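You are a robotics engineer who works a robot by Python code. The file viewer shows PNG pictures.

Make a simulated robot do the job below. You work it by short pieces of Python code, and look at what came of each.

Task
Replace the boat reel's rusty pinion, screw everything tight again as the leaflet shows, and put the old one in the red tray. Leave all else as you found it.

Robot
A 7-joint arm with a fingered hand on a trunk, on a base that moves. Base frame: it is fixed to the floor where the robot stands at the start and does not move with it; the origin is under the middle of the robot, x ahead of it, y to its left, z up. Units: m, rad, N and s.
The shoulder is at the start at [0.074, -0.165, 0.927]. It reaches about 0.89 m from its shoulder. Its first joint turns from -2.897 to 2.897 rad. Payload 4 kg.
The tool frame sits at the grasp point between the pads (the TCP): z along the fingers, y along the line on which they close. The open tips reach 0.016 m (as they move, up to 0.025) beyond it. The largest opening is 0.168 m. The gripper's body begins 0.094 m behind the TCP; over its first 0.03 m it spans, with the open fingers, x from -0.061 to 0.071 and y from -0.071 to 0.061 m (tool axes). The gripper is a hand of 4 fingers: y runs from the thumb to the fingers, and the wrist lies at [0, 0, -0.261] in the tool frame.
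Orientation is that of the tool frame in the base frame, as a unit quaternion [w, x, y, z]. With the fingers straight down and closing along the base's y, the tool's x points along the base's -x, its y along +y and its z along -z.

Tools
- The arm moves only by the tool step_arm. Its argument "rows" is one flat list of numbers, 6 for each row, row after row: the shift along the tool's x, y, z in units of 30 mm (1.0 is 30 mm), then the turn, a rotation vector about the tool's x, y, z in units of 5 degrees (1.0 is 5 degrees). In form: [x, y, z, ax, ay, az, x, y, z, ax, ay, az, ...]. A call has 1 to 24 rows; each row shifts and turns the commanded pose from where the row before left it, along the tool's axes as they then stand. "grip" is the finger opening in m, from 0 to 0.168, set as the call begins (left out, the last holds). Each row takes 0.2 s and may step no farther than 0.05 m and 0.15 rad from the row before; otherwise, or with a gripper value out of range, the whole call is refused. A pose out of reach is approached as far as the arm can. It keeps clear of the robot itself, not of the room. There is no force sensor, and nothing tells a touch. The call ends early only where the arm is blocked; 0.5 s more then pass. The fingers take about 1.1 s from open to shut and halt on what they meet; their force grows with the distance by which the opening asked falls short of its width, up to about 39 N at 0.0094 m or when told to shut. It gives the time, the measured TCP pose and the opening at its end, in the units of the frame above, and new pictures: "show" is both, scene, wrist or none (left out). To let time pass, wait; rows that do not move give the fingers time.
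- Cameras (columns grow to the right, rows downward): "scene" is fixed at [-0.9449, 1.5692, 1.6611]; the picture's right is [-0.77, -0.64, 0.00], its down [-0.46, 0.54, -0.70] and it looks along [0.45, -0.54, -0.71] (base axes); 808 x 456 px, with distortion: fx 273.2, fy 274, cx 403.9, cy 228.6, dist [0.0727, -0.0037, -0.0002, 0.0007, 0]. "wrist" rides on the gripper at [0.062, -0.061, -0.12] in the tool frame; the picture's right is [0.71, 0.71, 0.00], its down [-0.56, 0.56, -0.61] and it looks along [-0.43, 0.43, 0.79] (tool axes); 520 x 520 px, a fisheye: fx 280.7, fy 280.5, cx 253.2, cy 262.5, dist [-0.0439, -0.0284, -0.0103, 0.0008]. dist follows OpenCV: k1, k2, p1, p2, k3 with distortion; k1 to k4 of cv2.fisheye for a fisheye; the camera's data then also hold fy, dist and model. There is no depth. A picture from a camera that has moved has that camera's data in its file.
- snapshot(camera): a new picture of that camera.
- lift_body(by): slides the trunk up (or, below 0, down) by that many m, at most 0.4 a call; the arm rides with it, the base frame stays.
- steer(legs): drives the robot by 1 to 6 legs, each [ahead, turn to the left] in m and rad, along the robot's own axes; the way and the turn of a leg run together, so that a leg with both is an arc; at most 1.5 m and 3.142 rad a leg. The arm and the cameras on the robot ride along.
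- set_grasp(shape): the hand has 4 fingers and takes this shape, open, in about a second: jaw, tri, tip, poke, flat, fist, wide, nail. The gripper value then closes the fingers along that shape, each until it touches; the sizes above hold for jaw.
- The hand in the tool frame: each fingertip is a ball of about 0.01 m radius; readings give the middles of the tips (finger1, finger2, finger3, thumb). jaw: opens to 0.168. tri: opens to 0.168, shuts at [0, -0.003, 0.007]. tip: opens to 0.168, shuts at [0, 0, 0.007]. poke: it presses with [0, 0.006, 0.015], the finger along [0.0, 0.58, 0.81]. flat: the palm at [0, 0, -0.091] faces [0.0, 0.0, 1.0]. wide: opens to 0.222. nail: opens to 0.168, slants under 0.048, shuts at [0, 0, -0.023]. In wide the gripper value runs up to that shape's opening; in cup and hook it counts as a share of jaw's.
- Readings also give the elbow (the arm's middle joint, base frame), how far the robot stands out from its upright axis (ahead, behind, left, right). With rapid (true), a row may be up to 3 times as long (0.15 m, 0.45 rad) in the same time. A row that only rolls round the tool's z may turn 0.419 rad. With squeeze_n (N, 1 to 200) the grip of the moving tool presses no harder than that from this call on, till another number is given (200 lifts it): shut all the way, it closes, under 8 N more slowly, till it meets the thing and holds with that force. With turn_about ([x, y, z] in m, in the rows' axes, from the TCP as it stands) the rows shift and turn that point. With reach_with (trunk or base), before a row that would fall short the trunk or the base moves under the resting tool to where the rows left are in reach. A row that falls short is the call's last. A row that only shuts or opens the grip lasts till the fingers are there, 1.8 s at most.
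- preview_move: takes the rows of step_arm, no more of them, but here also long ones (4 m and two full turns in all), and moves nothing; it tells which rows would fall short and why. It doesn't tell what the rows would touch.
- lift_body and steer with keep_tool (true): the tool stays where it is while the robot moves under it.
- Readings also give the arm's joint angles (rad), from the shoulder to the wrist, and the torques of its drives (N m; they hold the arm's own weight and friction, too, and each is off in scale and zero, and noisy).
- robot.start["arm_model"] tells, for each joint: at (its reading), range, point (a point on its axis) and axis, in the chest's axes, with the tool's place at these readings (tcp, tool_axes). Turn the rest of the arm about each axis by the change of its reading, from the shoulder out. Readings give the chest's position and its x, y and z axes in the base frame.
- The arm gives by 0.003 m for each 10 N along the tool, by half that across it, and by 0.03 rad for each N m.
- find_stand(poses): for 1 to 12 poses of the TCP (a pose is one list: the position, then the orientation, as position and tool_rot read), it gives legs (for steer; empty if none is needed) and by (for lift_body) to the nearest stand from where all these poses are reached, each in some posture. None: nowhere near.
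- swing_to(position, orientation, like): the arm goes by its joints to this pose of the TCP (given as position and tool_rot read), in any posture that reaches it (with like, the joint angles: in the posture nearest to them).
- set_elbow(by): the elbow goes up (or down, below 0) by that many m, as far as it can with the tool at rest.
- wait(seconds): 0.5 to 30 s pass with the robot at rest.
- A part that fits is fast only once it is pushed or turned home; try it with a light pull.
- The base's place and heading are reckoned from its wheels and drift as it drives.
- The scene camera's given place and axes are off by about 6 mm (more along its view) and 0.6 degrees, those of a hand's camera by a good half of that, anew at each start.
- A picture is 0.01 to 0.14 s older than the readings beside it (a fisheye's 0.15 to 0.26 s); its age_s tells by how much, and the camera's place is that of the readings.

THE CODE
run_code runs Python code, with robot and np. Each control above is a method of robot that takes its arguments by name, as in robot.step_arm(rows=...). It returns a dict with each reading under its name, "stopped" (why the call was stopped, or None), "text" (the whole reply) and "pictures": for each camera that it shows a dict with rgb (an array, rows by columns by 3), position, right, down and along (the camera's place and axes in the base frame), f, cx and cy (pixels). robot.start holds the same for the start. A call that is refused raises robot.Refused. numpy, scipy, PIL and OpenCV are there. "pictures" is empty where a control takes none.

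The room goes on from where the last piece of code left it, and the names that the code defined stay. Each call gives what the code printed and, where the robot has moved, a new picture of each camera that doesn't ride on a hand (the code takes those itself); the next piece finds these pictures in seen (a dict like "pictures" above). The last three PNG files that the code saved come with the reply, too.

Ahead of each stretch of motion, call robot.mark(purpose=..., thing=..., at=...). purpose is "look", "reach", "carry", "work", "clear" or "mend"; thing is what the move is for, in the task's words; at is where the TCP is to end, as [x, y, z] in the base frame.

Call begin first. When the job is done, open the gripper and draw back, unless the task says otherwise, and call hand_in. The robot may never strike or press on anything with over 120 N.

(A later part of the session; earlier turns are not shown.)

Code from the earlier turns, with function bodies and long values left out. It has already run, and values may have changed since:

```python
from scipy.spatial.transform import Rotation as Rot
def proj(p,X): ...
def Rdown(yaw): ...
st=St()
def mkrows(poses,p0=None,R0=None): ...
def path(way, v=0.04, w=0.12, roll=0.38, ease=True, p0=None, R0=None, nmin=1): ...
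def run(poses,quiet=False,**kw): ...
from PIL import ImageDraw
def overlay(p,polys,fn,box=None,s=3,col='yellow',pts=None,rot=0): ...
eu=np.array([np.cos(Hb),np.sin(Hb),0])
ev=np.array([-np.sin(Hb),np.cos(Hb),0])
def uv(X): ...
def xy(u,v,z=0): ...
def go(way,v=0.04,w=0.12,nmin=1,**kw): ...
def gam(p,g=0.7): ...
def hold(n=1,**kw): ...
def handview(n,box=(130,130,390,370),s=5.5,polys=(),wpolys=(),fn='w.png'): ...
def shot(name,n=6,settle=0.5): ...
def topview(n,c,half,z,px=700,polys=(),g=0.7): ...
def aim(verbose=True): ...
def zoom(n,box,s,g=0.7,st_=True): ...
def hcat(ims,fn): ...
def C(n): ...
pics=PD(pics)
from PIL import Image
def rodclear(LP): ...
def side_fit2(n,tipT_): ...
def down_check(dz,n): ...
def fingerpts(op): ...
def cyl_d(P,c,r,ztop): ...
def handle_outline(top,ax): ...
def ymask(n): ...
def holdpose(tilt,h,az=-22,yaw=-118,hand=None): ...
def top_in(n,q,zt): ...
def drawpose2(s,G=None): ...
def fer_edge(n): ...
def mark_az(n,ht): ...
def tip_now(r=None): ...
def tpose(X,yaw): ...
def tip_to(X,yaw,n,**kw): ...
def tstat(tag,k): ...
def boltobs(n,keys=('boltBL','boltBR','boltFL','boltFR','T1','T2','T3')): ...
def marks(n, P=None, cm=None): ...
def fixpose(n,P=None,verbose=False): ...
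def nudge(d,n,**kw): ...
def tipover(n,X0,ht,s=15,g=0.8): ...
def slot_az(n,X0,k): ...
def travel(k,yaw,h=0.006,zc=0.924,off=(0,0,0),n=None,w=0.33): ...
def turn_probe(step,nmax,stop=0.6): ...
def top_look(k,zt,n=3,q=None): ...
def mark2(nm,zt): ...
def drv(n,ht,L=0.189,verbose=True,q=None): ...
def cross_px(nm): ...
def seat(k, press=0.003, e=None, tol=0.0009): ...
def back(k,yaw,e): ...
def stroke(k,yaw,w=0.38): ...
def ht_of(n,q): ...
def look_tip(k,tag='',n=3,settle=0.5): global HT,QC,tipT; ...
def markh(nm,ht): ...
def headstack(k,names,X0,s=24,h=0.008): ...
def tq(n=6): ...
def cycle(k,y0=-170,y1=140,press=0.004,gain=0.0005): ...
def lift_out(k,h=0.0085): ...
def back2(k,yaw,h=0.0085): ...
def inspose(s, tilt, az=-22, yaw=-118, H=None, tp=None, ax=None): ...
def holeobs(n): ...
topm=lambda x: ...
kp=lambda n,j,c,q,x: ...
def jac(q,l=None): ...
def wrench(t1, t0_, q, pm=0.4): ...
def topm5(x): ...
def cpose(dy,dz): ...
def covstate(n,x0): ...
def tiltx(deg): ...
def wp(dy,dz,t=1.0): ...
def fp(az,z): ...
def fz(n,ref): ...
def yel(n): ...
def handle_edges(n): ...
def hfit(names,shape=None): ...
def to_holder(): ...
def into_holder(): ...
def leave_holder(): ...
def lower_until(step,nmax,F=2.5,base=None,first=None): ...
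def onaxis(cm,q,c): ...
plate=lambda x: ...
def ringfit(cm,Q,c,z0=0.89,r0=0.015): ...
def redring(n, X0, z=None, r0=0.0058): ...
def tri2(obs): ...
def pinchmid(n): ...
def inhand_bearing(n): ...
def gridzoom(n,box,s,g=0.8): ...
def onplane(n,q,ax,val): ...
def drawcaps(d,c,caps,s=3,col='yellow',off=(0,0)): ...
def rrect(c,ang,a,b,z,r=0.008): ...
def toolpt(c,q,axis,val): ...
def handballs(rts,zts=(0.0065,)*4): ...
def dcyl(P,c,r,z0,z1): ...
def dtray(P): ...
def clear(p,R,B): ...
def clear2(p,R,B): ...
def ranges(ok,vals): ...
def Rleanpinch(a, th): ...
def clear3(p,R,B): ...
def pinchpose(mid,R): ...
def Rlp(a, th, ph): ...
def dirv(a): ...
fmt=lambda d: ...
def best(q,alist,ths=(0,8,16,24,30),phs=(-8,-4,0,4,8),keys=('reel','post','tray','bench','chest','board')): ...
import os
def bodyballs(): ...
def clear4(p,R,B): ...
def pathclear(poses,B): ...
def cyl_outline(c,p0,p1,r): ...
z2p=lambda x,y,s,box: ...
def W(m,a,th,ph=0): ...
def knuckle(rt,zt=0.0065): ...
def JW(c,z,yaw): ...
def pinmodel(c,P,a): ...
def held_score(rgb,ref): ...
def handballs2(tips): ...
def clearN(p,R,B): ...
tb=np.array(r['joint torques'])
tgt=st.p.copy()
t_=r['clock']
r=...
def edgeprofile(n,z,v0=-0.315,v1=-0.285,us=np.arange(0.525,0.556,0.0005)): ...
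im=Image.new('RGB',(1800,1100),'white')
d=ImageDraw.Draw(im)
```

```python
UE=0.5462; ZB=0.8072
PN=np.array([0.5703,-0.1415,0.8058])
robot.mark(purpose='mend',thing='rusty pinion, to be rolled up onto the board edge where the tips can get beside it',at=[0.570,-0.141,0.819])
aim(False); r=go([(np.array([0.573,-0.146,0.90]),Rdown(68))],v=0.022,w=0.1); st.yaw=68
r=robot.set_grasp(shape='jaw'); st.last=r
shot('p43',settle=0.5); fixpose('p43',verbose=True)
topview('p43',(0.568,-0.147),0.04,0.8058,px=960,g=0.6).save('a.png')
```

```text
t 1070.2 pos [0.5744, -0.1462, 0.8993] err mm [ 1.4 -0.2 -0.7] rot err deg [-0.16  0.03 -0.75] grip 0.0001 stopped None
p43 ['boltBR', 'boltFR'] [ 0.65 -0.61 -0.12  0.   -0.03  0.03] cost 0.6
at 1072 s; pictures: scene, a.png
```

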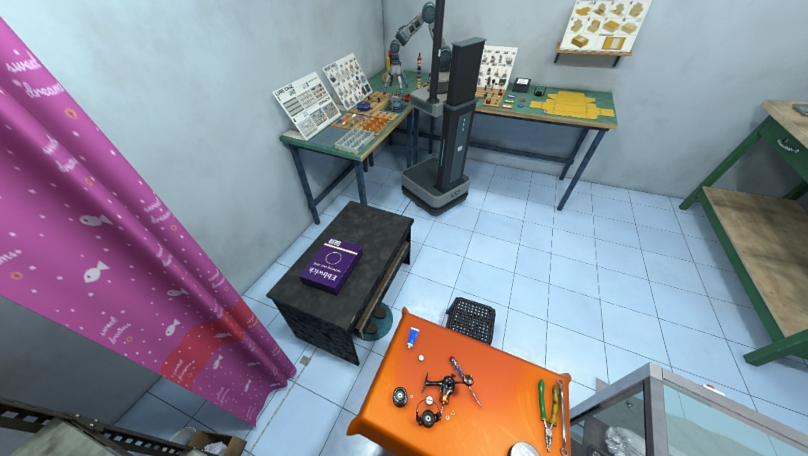

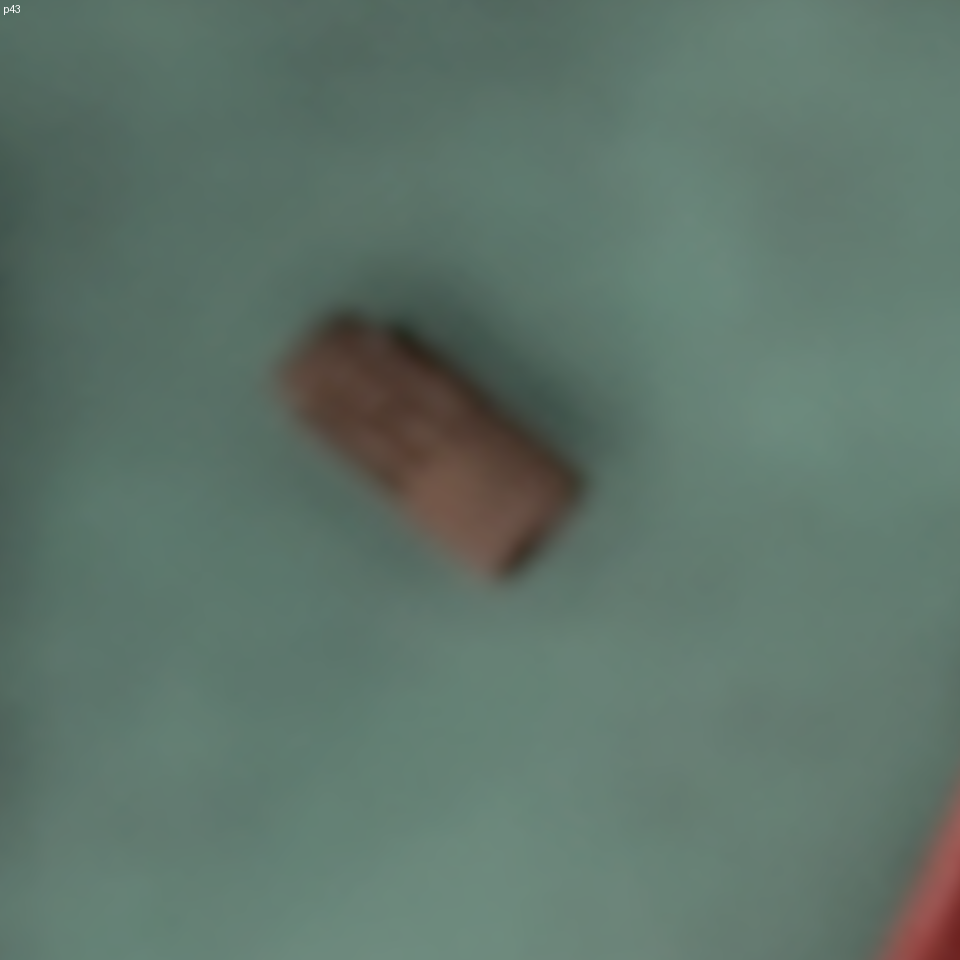

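```python
def clearB(p,R,B):
    d=clearN(p,R,B); P=p+B[:,:3]@R.T; r=B[:,3]; a=UE-P[:,:2]@eu[:2]; b=P[:,2]-ZB
    d['board']=(np.where((a>0)&(b>0),np.hypot(a,b),np.maximum(a,b))-r).min(); d['body']-=0.010; return d
def pathB(ps_,B): 
    ds=[clearB(p,R,B) for p,R in ps_]; return {k:float(round(min(d[k] for d in ds)*1000,1)) for k in ds[0]}
YD=62.2
def Rtilt(t): return Rot.from_rotvec(-ev*np.radians(t)).as_matrix()@Rdown(YD)
print(np.round(uv(-Rtilt(20)[:,2]),2))
def trail(u_,v_,z_,t,rt=0.0148):
    R=Rtilt(t); return (xy(u_,v_,z_)-R@np.array([rt/2,rt/2,0.006]),R)
V0=-0.303
c1=PN[:2]-0.002*dirv(68)+0.0007*dirv(-22)
print('in ',pathB(path([JW(c1+[0.002,-0.003],0.85,30),JW(c1,0.826,24),JW(c1,0.8128,24)],v=0.003,w=0.03),handballs([0.021]*4)))
rot=[JW(c1,0.8128,24),JW(xy(0.512,V0-0.001)[:2],0.8128,45),JW(xy(0.522,V0)[:2],0.8128,YD)]
print('turn',pathB(path(rot[1:],v=0.002,w=0.03,p0=rot[0][0],R0=rot[0][1]),handballs([0.0148]*4)))
arc=[(-17.3,12.5),(-16.6,14.7),(-14.0,19.8),(-9.5,23.7),(-3.8,25.6),(0.9,26.1)]
ps_=[trail(0.5115,V0,0.8125,t) for t in (0,8,16,24)]+[trail(UE+a*1e-3,V0,0.8+b*1e-3,24) for a,b in arc]
print('push',pathB(ps_,handballs([0.0148]*4)))
R=Rtilt(18); p=xy(UE+0.002,V0,0.8165)-R@np.array([0,0,0.0065]); print('pinch',fmt(clearB(p,R,handballs([0.023]*4))),np.round([uv(p+R@t) for t in handballs([0.023]*4)[::16,:3]],4))
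aim(False); print(robot.preview_move(rows=mkrows([rot[0],rot[2],ps_[3],ps_[-1],(p,R)]))['text'][:200])
```

```text
[-0.34  0.    0.94]
in  {'reel': 5.5, 'post': 13.4, 'plate': 13.7, 'tray': 17.8, 'chest': 150.5, 'board': 11.3, 'rod': 93.1, 'body': 20.4, 'newpin': 56.7, 'pegs': 29.3, 'bolts': 18.3}
turn {'reel': 8.2, 'post': 18.0, 'plate': 18.3, 'tray': 21.0, 'chest': 160.6, 'board': 4.5, 'rod': 97.9, 'body': 19.9, 'newpin': 39.6, 'pegs': 16.2, 'bolts': 21.7}
push {'reel': 10.5, 'post': 27.5, 'plate': 18.5, 'tray': 11.8, 'chest': 141.7, 'board': 3.2, 'rod': 91.8, 'body': 4.7, 'newpin': 40.3, 'pegs': 7.2, 'bolts': 18.4}
pinch {'reel': 15.2, 'post': 27.3, 'plate': 14.9, 'tray': 20.3, 'chest': 174.3, 'board': 3.9, 'rod': 115.3, 'body': 16.0, 'newpin': 41.9, 'pegs': -1.4, 'bolts': 15.1} [[ 0.5327 -0.3193  0.8115]
 [ 0.5327 -0.2867  0.8115]
 [ 0.5637 -0.2867  0.8215]
 [ 0.5637 -0.3193  0.8215]]
every row is in reach
fingertips at the last pose, as now bent (base frame): [[0.572, -0.21, 0.795], [0.534, -0.082, 0.795], [0.655, -0.047, 0.835], [0.693, -0.173, 0.836]]
at 1072 s; pictures: scene
```

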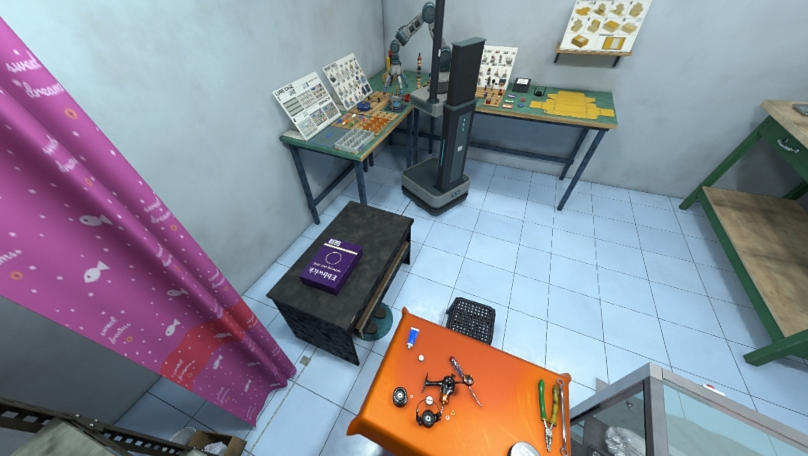

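```python
V0=-0.2965
rot=[JW(c1,0.8128,24),JW(xy(0.513,-0.302)[:2],0.8128,43),JW(xy(0.523,V0)[:2],0.8128,YD)]
print('turn',pathB(path(rot[1:],v=0.002,w=0.03,p0=rot[0][0],R0=rot[0][1]),handballs([0.0148]*4)))
print('push',pathB([trail(0.5125,V0,0.8125,t) for t in (0,8,16,24)]+[trail(UE+a*1e-3,V0,0.8+b*1e-3,24) for a,b in arc],handballs([0.0148]*4)))
offz=np.array([0.0004,-0.001,0.0006]); aim(False)
ps_=[(st.p+[0,0,-0.001*k],st.R) for k in (1,2,3)]; ps_+=path([(p_-offz,R_) for p_,R_ in [JW(c1+[0.002,-0.003],0.848,30),JW(c1,0.826,24)]],v=0.014,w=0.14,p0=ps_[-1][0],R0=st.R)
ps_+=path([(rot[0][0]-offz,rot[0][1])],v=0.0045,p0=ps_[-1][0],R0=ps_[-1][1],ease=False)
r=run(ps_,grip=0.024,squeeze_n=12); tb=np.array(r['joint torques'])
r=hold(grip=0.010,squeeze_n=3.5,quiet=True); print(r['position'],r['fingertips'])
r=go([(p_-offz,R_) for p_,R_ in rot[1:]],v=0.004,w=0.08); st.yaw=YD; print(r['fingertips'])
shot('p44',settle=0); fixpose('p44',verbose=True); c=C('p44'); print(np.round(uv(pinchmid('p44')),4),c['tcp']-st.p)
handview('p44',(170,150,350,330),6,wpolys=[[xy(UE,v_,ZB) for v_ in np.linspace(-0.36,-0.24,20)]]+pinmodel(c,xy(0.523,V0+0.002,0.8058),ev),fn='a.png')
```

```text
turn {'reel': 7.5, 'post': 17.9, 'plate': 15.3, 'tray': 21.1, 'chest': 160.6, 'board': 3.6, 'rod': 98.4, 'body': 19.7, 'newpin': 42.4, 'pegs': 16.5, 'bolts': 17.1}
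push {'reel': 4.3, 'post': 21.2, 'plate': 13.7, 'tray': 15.5, 'chest': 139.6, 'board': 3.2, 'rod': 97.9, 'body': -0.7, 'newpin': 45.7, 'pegs': 11.5, 'bolts': 13.2}
t 1074.9 pos [0.5686, -0.1411, 0.8187] err mm [-1.2  1.5  0.3] rot err deg [-0.16  0.2  -0.82] grip 0.0242 stopped None
[0.5685, -0.1408, 0.8192] [[0.0172, 0.0002, 0.0062], [-0.0005, 0.0171, 0.0059], [-0.0164, 0.0003, 0.0057], [-0.0004, -0.0168, 0.0065]]
t 1078.5 pos [0.5871, -0.1282, 0.8196] err mm [ 0.2 -0.6  1.2] rot err deg [-0.47  0.12 -0.35] grip 0.0181 stopped None
[[0.0168, -0.0005, 0.005], [0.0004, 0.0153, 0.0042], [-0.0152, -0.0003, 0.0048], [-0.0001, -0.0156, 0.0059]]
p44 ['T1', 'T2'] [ 1.04 -1.    0.07  0.01  0.   -0.02] cost 0.7
[ 0.5236 -0.2974  0.8142] [ 0.0012 -0.0014  0.0009]
at 1079 s; pictures: scene, a.png
```

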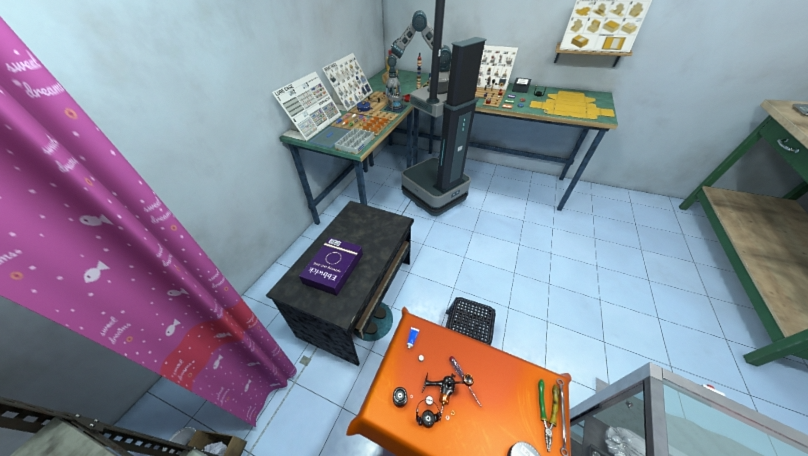

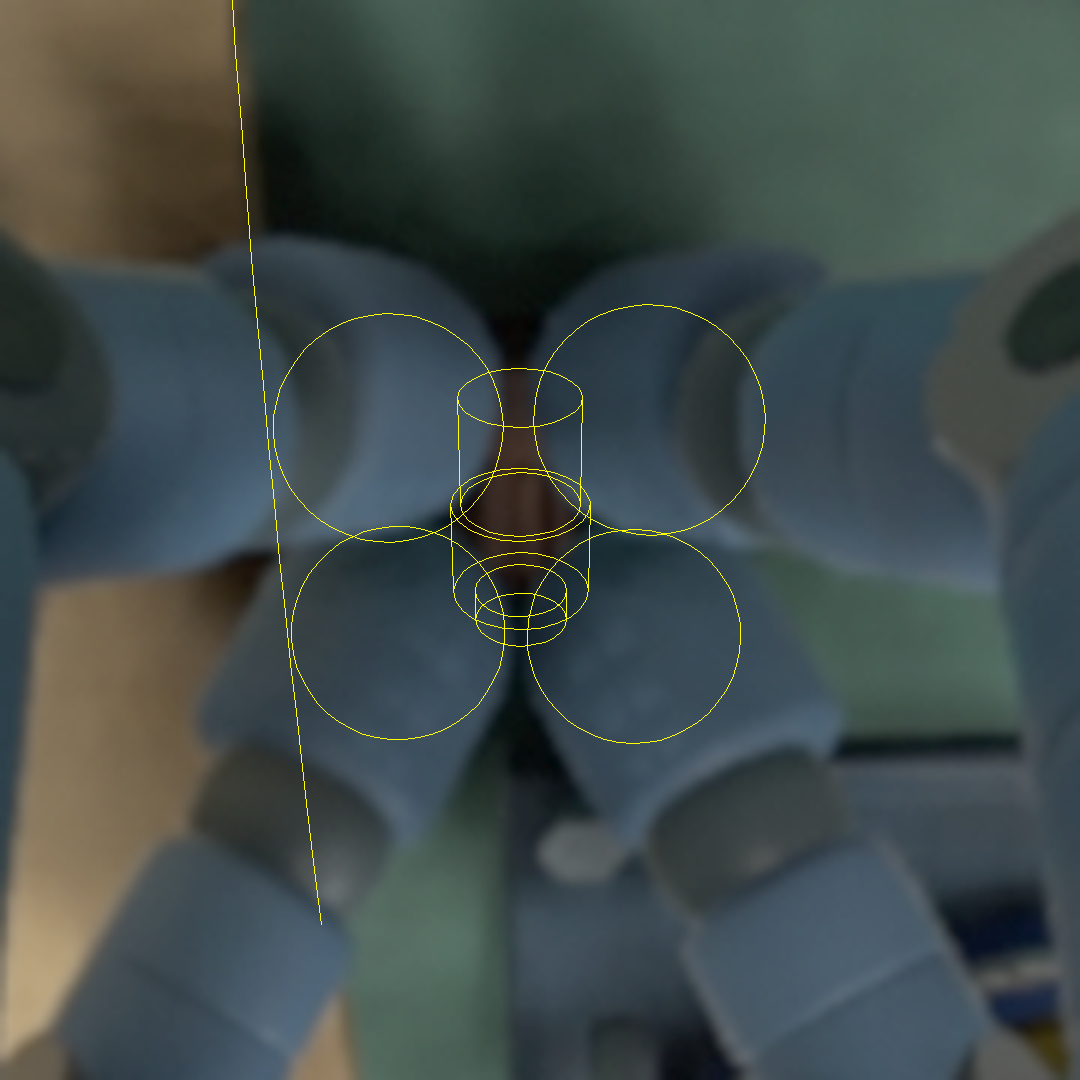

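```python
offz=np.array([0.001,-0.0012,0.0006]); V1=-0.3005
def TR(u_,z_,t,rt=0.0138): p_,R_=trail(u_,V1,z_,t,rt); return (p_-offz,R_)
aim(False); r=go([TR(0.5115,0.8135,10,0.0148),TR(0.5125,0.813,24)],v=0.004,w=0.07); print(r['fingertips'])
r=go([TR(0.5245,0.8128,28,0.013)],v=0.003,w=0.03,grip=0.007,squeeze_n=14); print(r['fingertips']); tb=np.array(r['joint torques'])
shot('p45'); fixpose('p45',verbose=True); c=C('p45'); T=np.array(st.last['fingertips'])@c['Rt'].T+c['tcp']; print(np.round([uv(t) for t in T],4),c['tcp']-st.p)
handview('p45',(170,150,350,330),6,wpolys=[[xy(UE,v_,z_) for v_ in np.linspace(-0.36,-0.24,20)] for z_ in(ZB,0.8)]+pinmodel(c,xy(0.5375,-0.299,0.8058),ev),fn='a.png')
```

```text
t 1080.7 pos [0.5825, -0.1321, 0.8203] err mm [-1.1  0.3 -1.6] rot err deg [-0.27  0.19 -0.52] grip 0.0138 stopped None
[[0.0139, -0.0005, 0.0051], [-0.0001, 0.0132, 0.0058], [-0.0129, -0.0003, 0.005], [-0.0002, -0.0148, 0.0063]]
t 1082.2 pos [0.5948, -0.1294, 0.8217] err mm [ 0.8 -0.2 -0.1] rot err deg [-0.36 -0.29 -0.5 ] grip 0.0106 stopped None
[[0.0124, -0.0005, 0.006], [0.0002, 0.0091, 0.0039], [-0.009, -0.0002, 0.0046], [-0.0004, -0.0126, 0.0066]]
p45 ['T1'] [ 0.74 -0.76  0.03 -0.   -0.   -0.  ] cost 0.1
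[[ 0.5256 -0.3092  0.8121]
 [ 0.5264 -0.2938  0.8147]
 [ 0.5383 -0.2939  0.8203]
 [ 0.5414 -0.3088  0.8199]] [ 0.0013 -0.0006 -0.0005]
at 1083 s; pictures: scene, a.png
```

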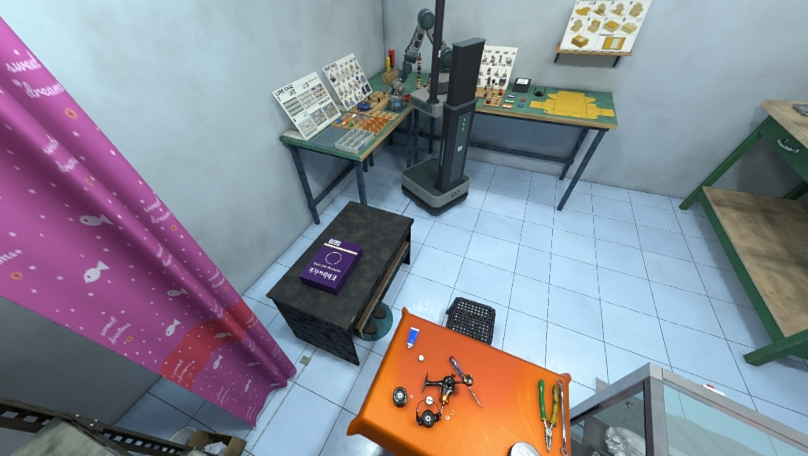

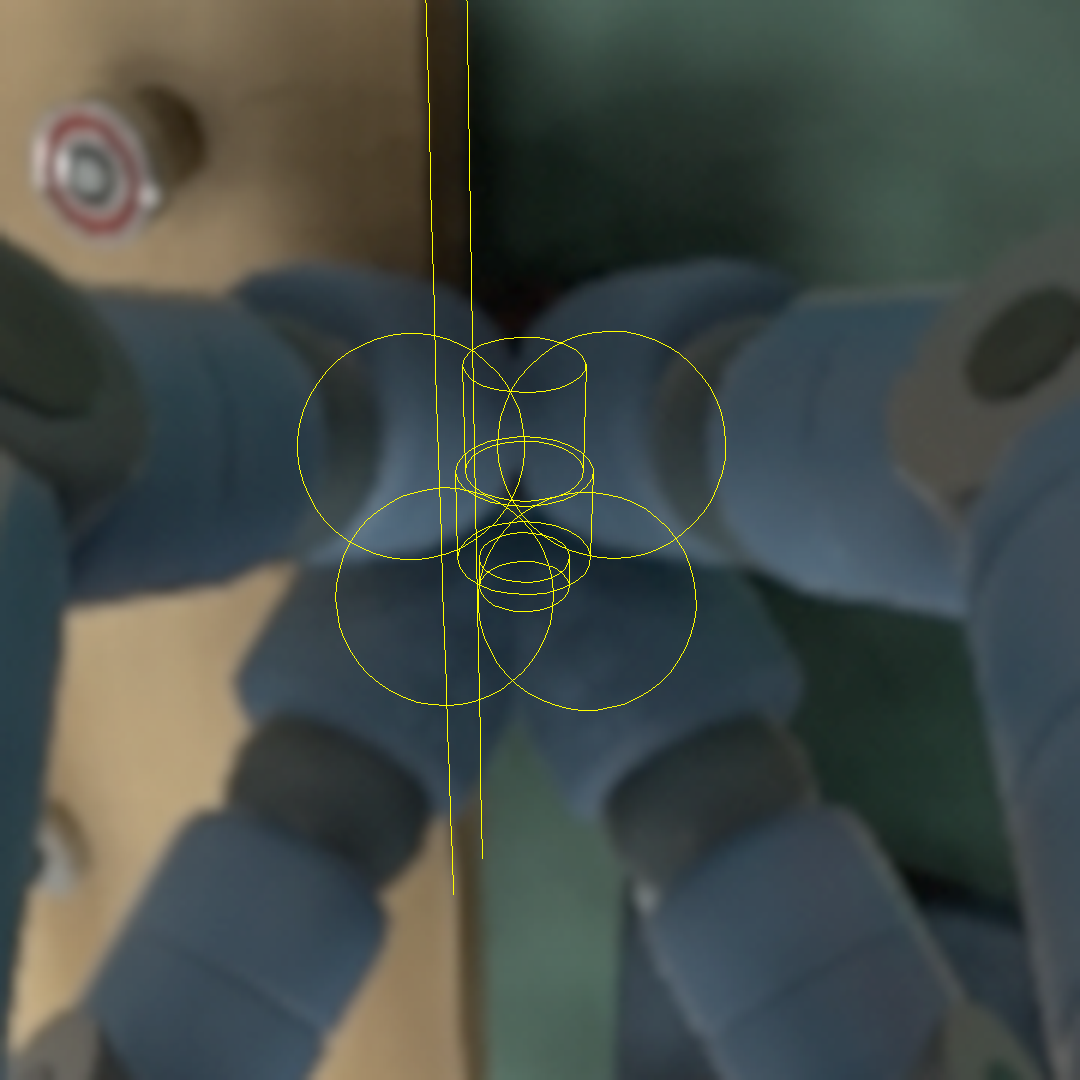

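```python
aim(False); r=run([(st.p+[0,0,0.0011*k],st.R) for k in (1,2)],grip=0.019,squeeze_n=8)
shot('p46'); fixpose('p46',verbose=True); c=C('p46'); T=np.array(st.last['fingertips'])@c['Rt'].T+c['tcp']; print(st.last['fingertips'],np.round([uv(t) for t in T],4),c['tcp']-st.p)
im1=handview('p46',(190,170,330,310),7,wpolys=[[xy(UE,v_,z_) for v_ in np.linspace(-0.36,-0.24,20)] for z_ in(ZB,0.8)]+pinmodel(c,xy(0.5385,-0.302,0.8058),ev),fn='t.png'); os.remove('t.png'); hcat([im1,zoom('p46',(190,170,330,310),7,g=0.5)],'a.png')
```

```text
t 1083.6 pos [0.5948, -0.1301, 0.8231] err mm [ 0.8 -0.9 -0.9] rot err deg [-0.45 -0.18 -0.41] grip 0.0194 stopped None
p46 ['T1'] [ 1.06  0.39  0.14 -0.   -0.    0.  ] cost 0.2
[[0.0192, -0.0004, 0.0057], [-0.0001, 0.0176, 0.0059], [-0.0186, -0.0002, 0.0068], [-0.0001, -0.0185, 0.0063]] [[ 0.5215 -0.3137  0.8122]
 [ 0.5227 -0.2873  0.8122]
 [ 0.5457 -0.2869  0.8235]
 [ 0.5452 -0.3129  0.8241]] [ 0.0016 -0.0003 -0.0007]
at 1084 s; pictures: scene, a.png
```

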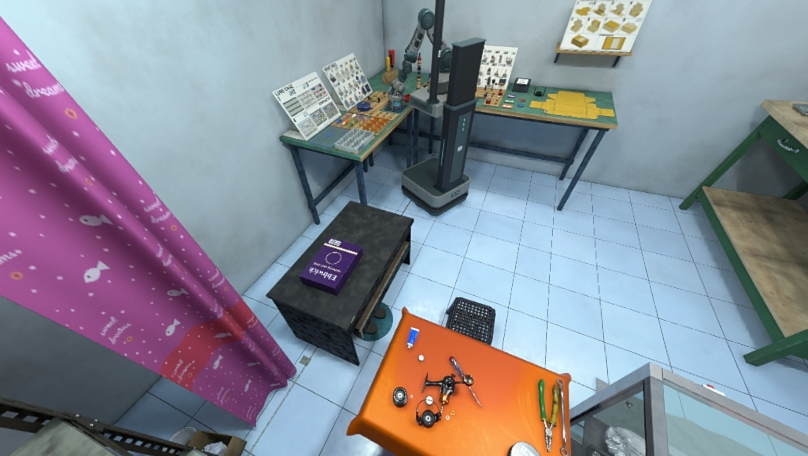

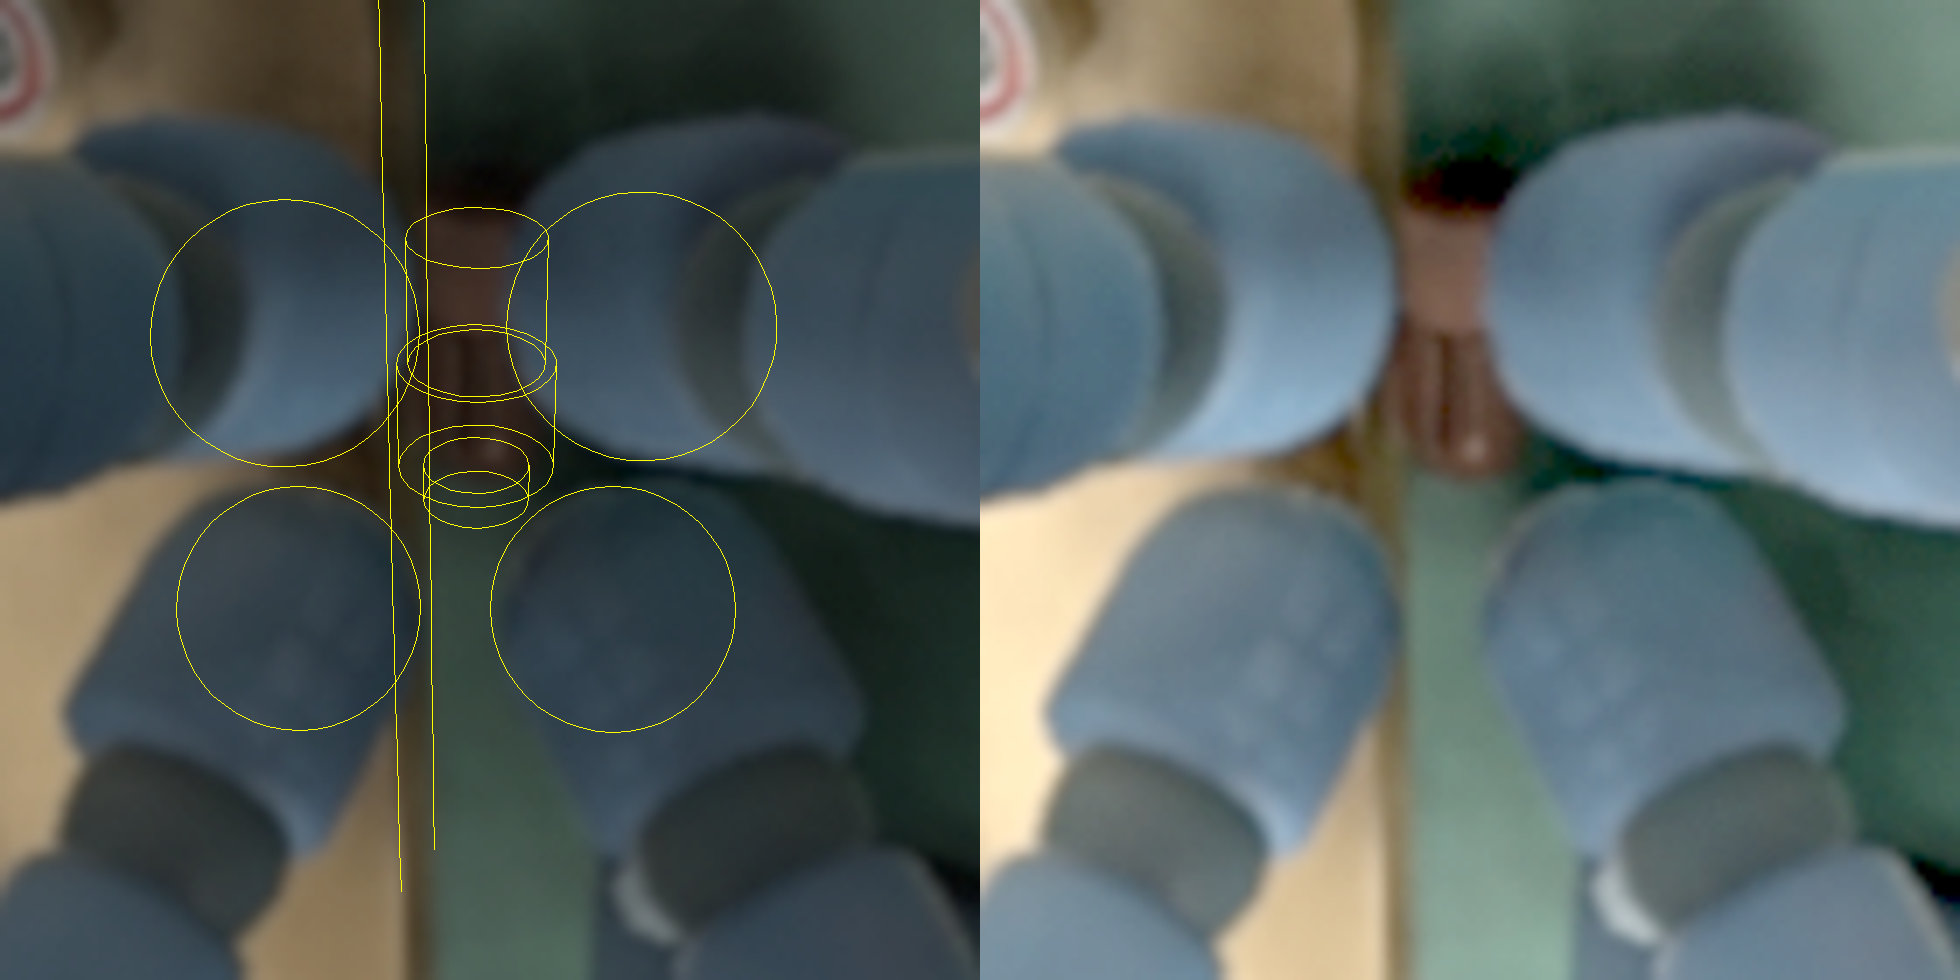

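```python
offz=np.array([0.0013,-0.0006,-0.0005]); F1=np.array([0.0188,0,0.006]); VP=-0.3072; Rq=st.R.copy()
def PB(u_,z_,v_=None,R=None): R=Rq if R is None else R; return (xy(u_,VP if v_ is None else v_,z_)-R@F1-offz,R)
print(pathB([(PB(UE+a*1e-3,0.8+b*1e-3)[0]+offz,Rq) for a,b in [(-23,12.8)]+arc],handballs([0.0188]*4)))
aim(False); r=go([PB(0.5222,0.8128),PB(0.5245,0.8128)],v=0.002); tb=np.array(r['joint torques']); f0=np.array(r['fingertips']); uu=0.5245
for i in range(8):
    uu+=0.0011; r=run([PB(uu,0.8128)],quiet=True); w_=wrench(r['joint torques'],tb,r['joint angles'],pm=0.15)[0]
    print(round(uu,4),np.round(uv(np.array(r['position'])-st.p)*1000,1),np.round(uv(w_[:3]),1),np.round((np.array(r['fingertips'])-f0)*1000,1).tolist())
    if uv(w_[:3])[0]>3.5: break
shot('p47',settle=0); fixpose('p47'); c=C('p47'); T=np.array(st.last['fingertips'])@c['Rt'].T+c['tcp']; print(np.round([uv(t) for t in T],4))
im1=handview('p47',(190,170,330,310),7,wpolys=[[xy(UE,v_,z_) for v_ in np.linspace(-0.36,-0.24,20)] for z_ in(ZB,0.8)]+pinmodel(c,xy(0.540,-0.3065,0.8058),ev),fn='t.png'); os.remove('t.png'); hcat([im1,zoom('p47',(190,170,330,310),7,g=0.5)],'a.png')
```

```text
{'reel': 2.2, 'post': 17.5, 'plate': 9.5, 'tray': 16.3, 'chest': 144.4, 'board': 7.1, 'rod': 102.5, 'body': -4.2, 'newpin': 56.6, 'pegs': 13.0, 'bolts': 8.9}
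t 1085.6 pos [0.5961, -0.1223, 0.8235] err mm [ 0.9  0.1 -1.3] rot err deg [-0.41 -0.16 -0.57] grip 0.0198 stopped None
0.5256 [-0.3 -0.3 -0.9] [0.  0.2 1.4] [[0.0, 0.0, 0.0], [0.0, 0.0, 0.0], [0.0, 0.0, 0.0], [0.0, 0.0, 0.0]]
0.5267 [ 1.  -0.6 -0.3] [-0.1 -0.   1. ] [[0.0, 0.0, 0.0], [0.0, 1.5, 0.6], [0.0, 0.0, 0.0], [0.0, 0.0, 0.0]]
0.5278 [ 0.2 -0.2 -0.3] [ 1.9  0.2 -0.1] [[0.5, 0.0, -0.2], [0.0, 1.5, 0.6], [0.0, 0.0, 0.0], [0.0, 0.0, 0.0]]
0.5289 [-0.7 -0.4 -0.2] [ 3.1 -0.7 -0.1] [[0.5, 0.0, -0.2], [0.0, 1.5, 0.6], [0.0, 0.0, 0.0], [0.0, 0.0, 0.0]]
0.53 [-2.  -1.  -0.3] [ 4.1 -0.5  0.5] [[0.5, 0.0, -0.2], [0.0, 1.5, 0.6], [0.0, 0.0, 0.0], [0.0, 0.0, 0.0]]
[[ 0.5272 -0.3077  0.8117]
 [ 0.5279 -0.2798  0.8122]
 [ 0.5516 -0.2805  0.8245]
 [ 0.5509 -0.3065  0.8251]]
at 1088 s; pictures: scene, a.png
```

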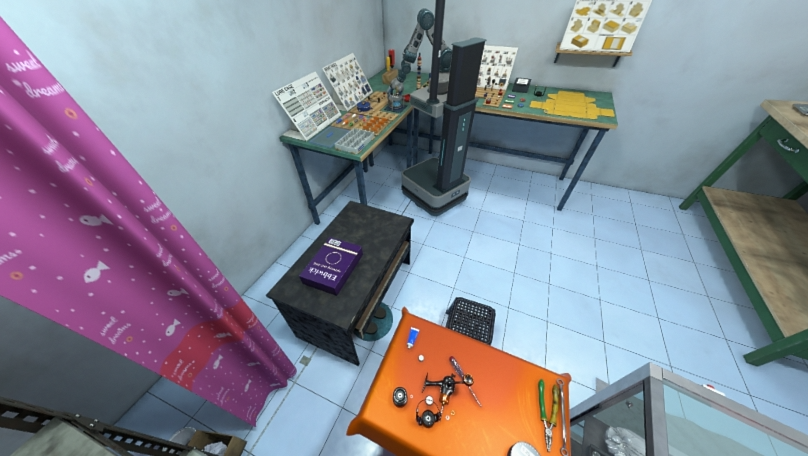

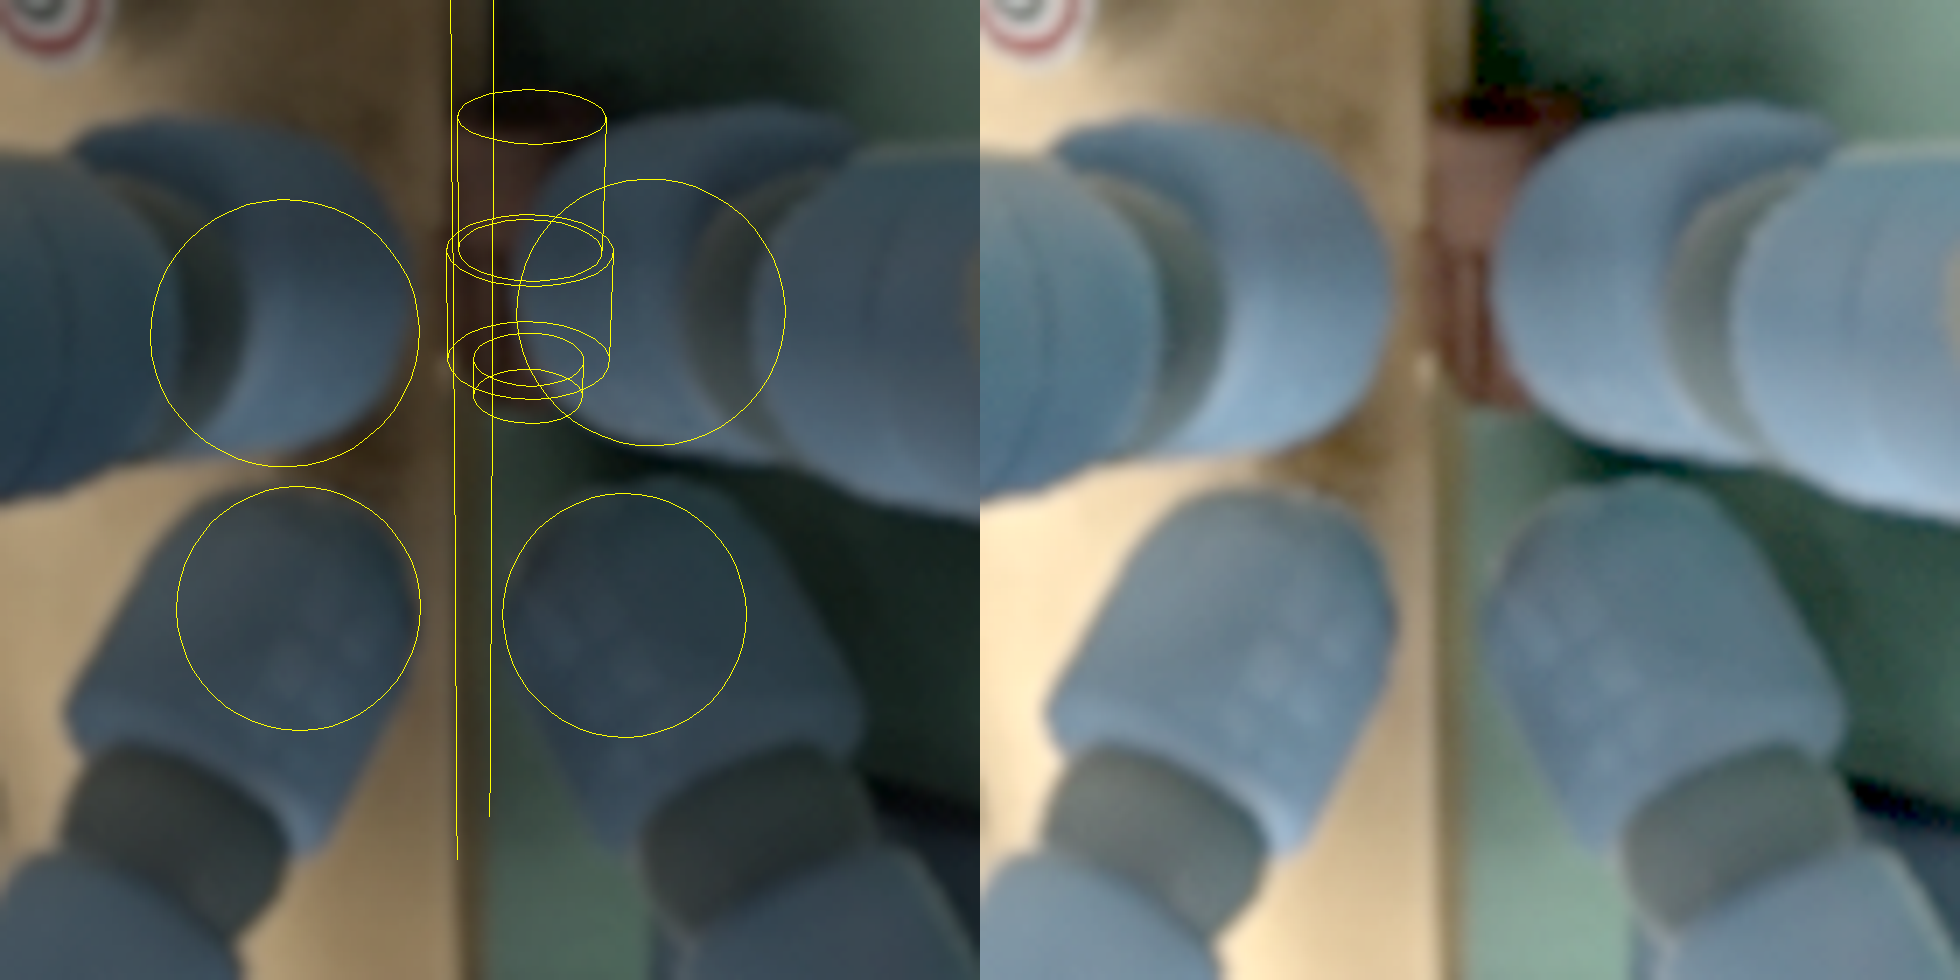

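```python
def ballpath():
    out=[]; S=14.1; r_=6.1; h=7.2
    states=[(-r_,5.9+1.3*k/2,25+5.2*k/2) for k in (1,2)]+[(-r_*np.cos(np.radians(a)),h+r_*np.sin(np.radians(a)),30.2+0.43*a) for a in np.arange(9,91,9)]+[(d_,h+r_,68.9+0.43*np.degrees(d_/r_)) for d_ in (1.0,2.0,2.8)]
    for cu,cz,b in states:
        b=np.radians(b); out.append((cu-S*np.cos(b)+3.1*np.cos(b),cz+S*np.sin(b)-1.9*np.sin(b)+1.0+0.5*np.cos(b)))
    return out
bp=ballpath(); print(np.round(bp,1).tolist())
robot.mark(purpose='mend',thing='rusty pinion, rolled up onto the board edge',at=[float(x) for x in PB(UE+bp[-1][0]*1e-3,0.8+bp[-1][1]*1e-3)[0]])
r=run([PB(UE+a*1e-3,0.8+b*1e-3) for a,b in bp[:7]]); print(np.round(uv(wrench(r['joint torques'],tb,r['joint angles'],pm=0.15)[0][:3]),1))
shot('p48',n=3,settle=0)
r=run([PB(UE+a*1e-3,0.8+b*1e-3) for a,b in bp[7:]]); print(np.round(uv(wrench(r['joint torques'],tb,r['joint angles'],pm=0.15)[0][:3]),1))
shot('p49',n=3,settle=0); ims=[]
for n,P_ in (('p48',xy(UE-0.0043,-0.3065,ZB+0.0043)),('p49',xy(UE+0.0028,-0.3065,ZB+0.0061))):
    fixpose(n); c=C(n); T=np.array(pics[n]['last']['fingertips'])@c['Rt'].T+c['tcp']; print(np.round(uv(T[0]),4))
    ims.append(overlay(gam(c,0.55),[[xy(UE,v_,z_) for v_ in np.linspace(-0.36,-0.24,20)] for z_ in(ZB,0.8)]+pinmodel(c,P_,ev),'t.png',(200,150,340,290),7))
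os.remove('t.png'); hcat(ims,'a.png')
```

```text
[[-15.8, 13.6], [-15.6, 14.8], [-15.1, 16.4], [-14.5, 18.0], [-13.6, 19.5], [-12.6, 20.9], [-11.4, 22.1], [-10.1, 23.2], [-8.7, 24.2], [-7.2, 24.9], [-5.6, 25.5], [-4.0, 25.9], [-2.2, 26.1], [-0.5, 26.3], [0.9, 26.4]]
t 1090.8 pos [0.6051, -0.1202, 0.8343] err mm [ 0.1 -0.8  0.1] rot err deg [-0.36 -0.26 -0.56] grip 0.0199 stopped None
[ 0.  -0.1 -0.1]
t 1092.9 pos [0.6189, -0.1156, 0.8377] err mm [ 2.1  0.1 -0.7] rot err deg [-0.36 -0.26 -0.56] grip 0.0195 stopped None
[0.2 0.3 1. ]
[ 0.534  -0.3084  0.8214]
[ 0.5463 -0.3086  0.8253]
at 1093 s; pictures: scene, a.png
```

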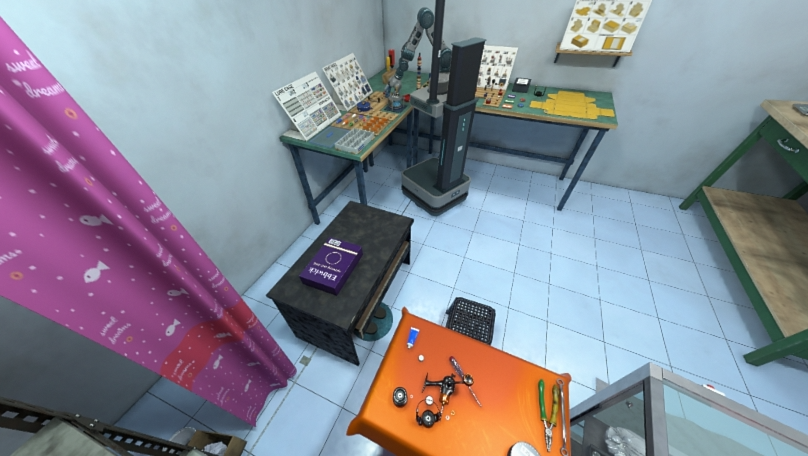

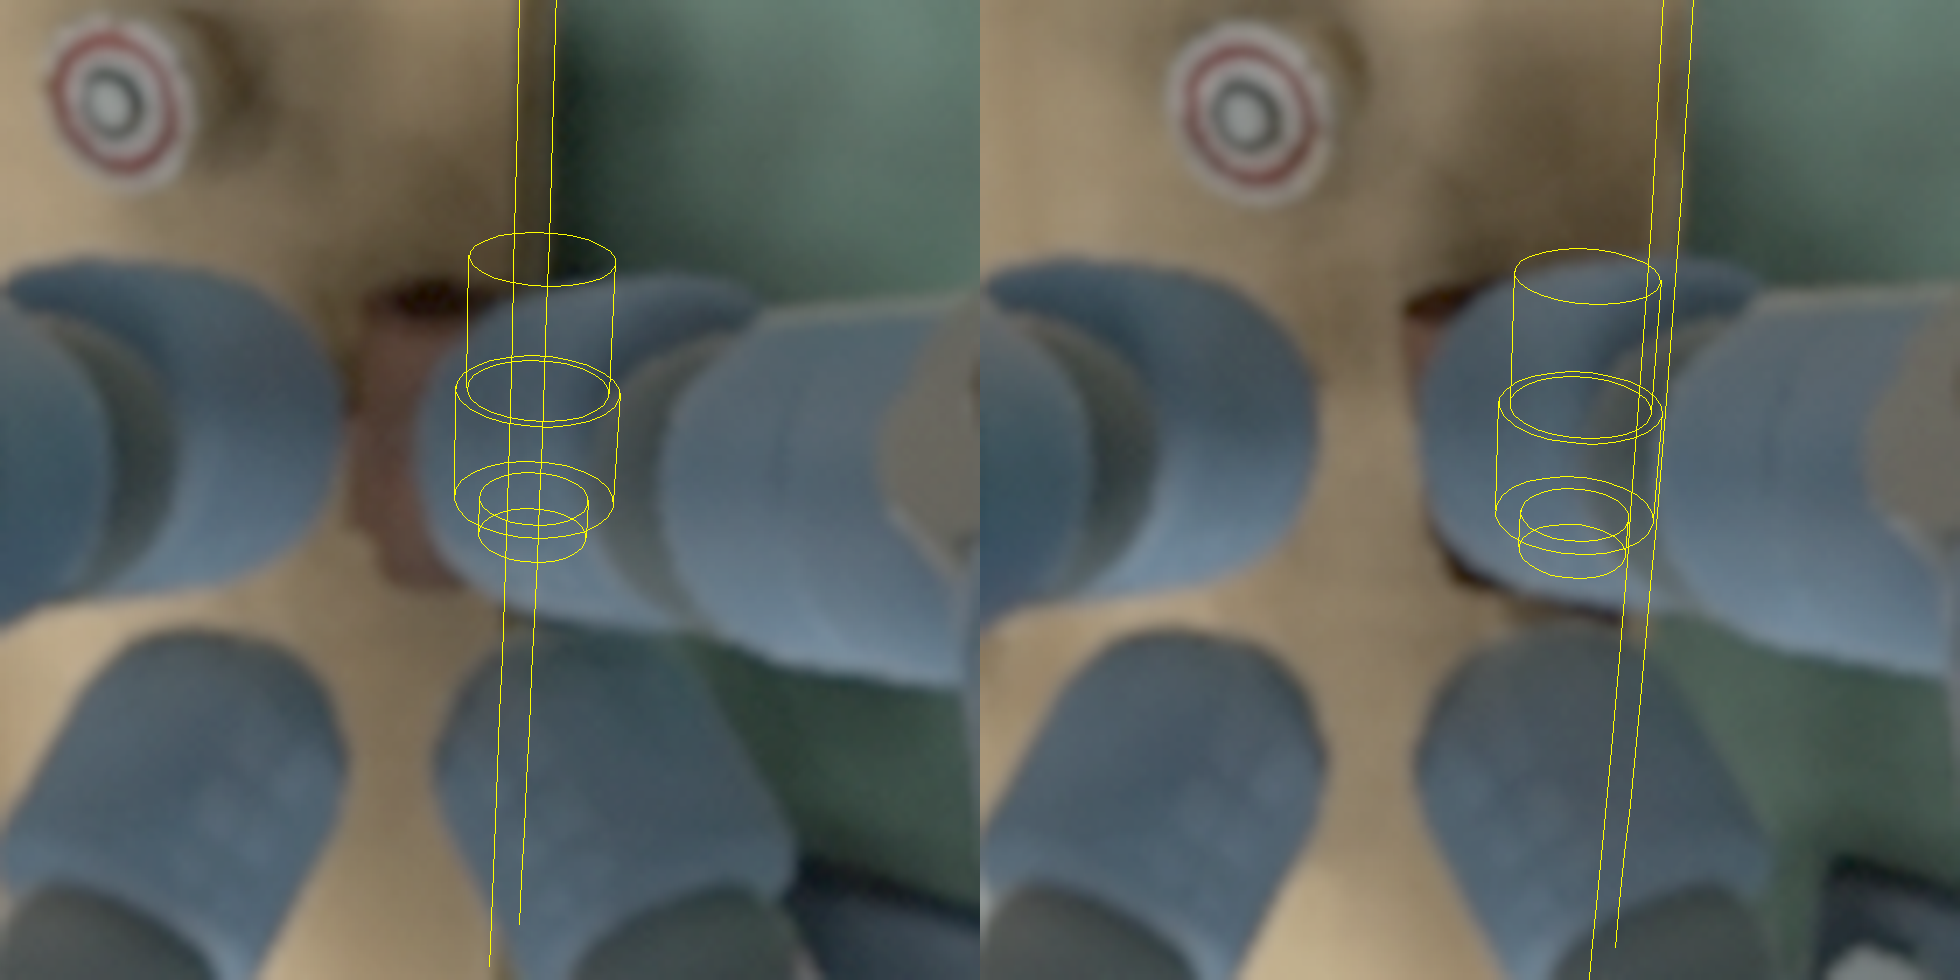

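```python
aim(False); R=Rtilt(20); pm=xy(UE+0.003,-0.305,0.838)-R@np.array([0,0,0.0065])
r=go([(st.p+[0,0,0.005],st.R),(pm-offz,R)],v=0.004,w=0.05,grip=0.034,squeeze_n=12)
shot('p50'); fixpose('p50',verbose=True); c=C('p50'); T=np.array(st.last['fingertips'])@c['Rt'].T+c['tcp']; print(np.round([uv(t) for t in T],4),c['tcp']-st.p)
im1=overlay(gam(c,0.55),[[xy(UE,v_,z_) for v_ in np.linspace(-0.36,-0.24,20)] for z_ in(ZB,0.8)]+pinmodel(c,xy(UE+0.009,-0.3055,ZB+0.006),ev),'t.png',(180,140,330,290),6.4); os.remove('t.png')
hcat([im1,topview('p50',xy(UE+0.005,-0.305)[:2],0.04,ZB+0.006,px=960,g=0.6,polys=[[xy(UE,v_,ZB) for v_ in np.linspace(-0.36,-0.24,20)]])],'a.png')
```

```text
t 1094.9 pos [0.6107, -0.1294, 0.8439] err mm [-0.7 -0.4 -0.7] rot err deg [-0.36 -0.16 -0.6 ] grip 0.034 stopped None
p50 ['boltFR', 'T1', 'T3'] [ 0.9  -0.72 -0.53  0.02 -0.14  0.2 ] cost 5.4
[[ 0.5292 -0.3239  0.8296]
 [ 0.5301 -0.2863  0.831 ]
 [ 0.5661 -0.2862  0.8433]
 [ 0.565  -0.3241  0.8436]] [-0.0002 -0.0012 -0.0013]
at 1095 s; pictures: scene, a.png
```

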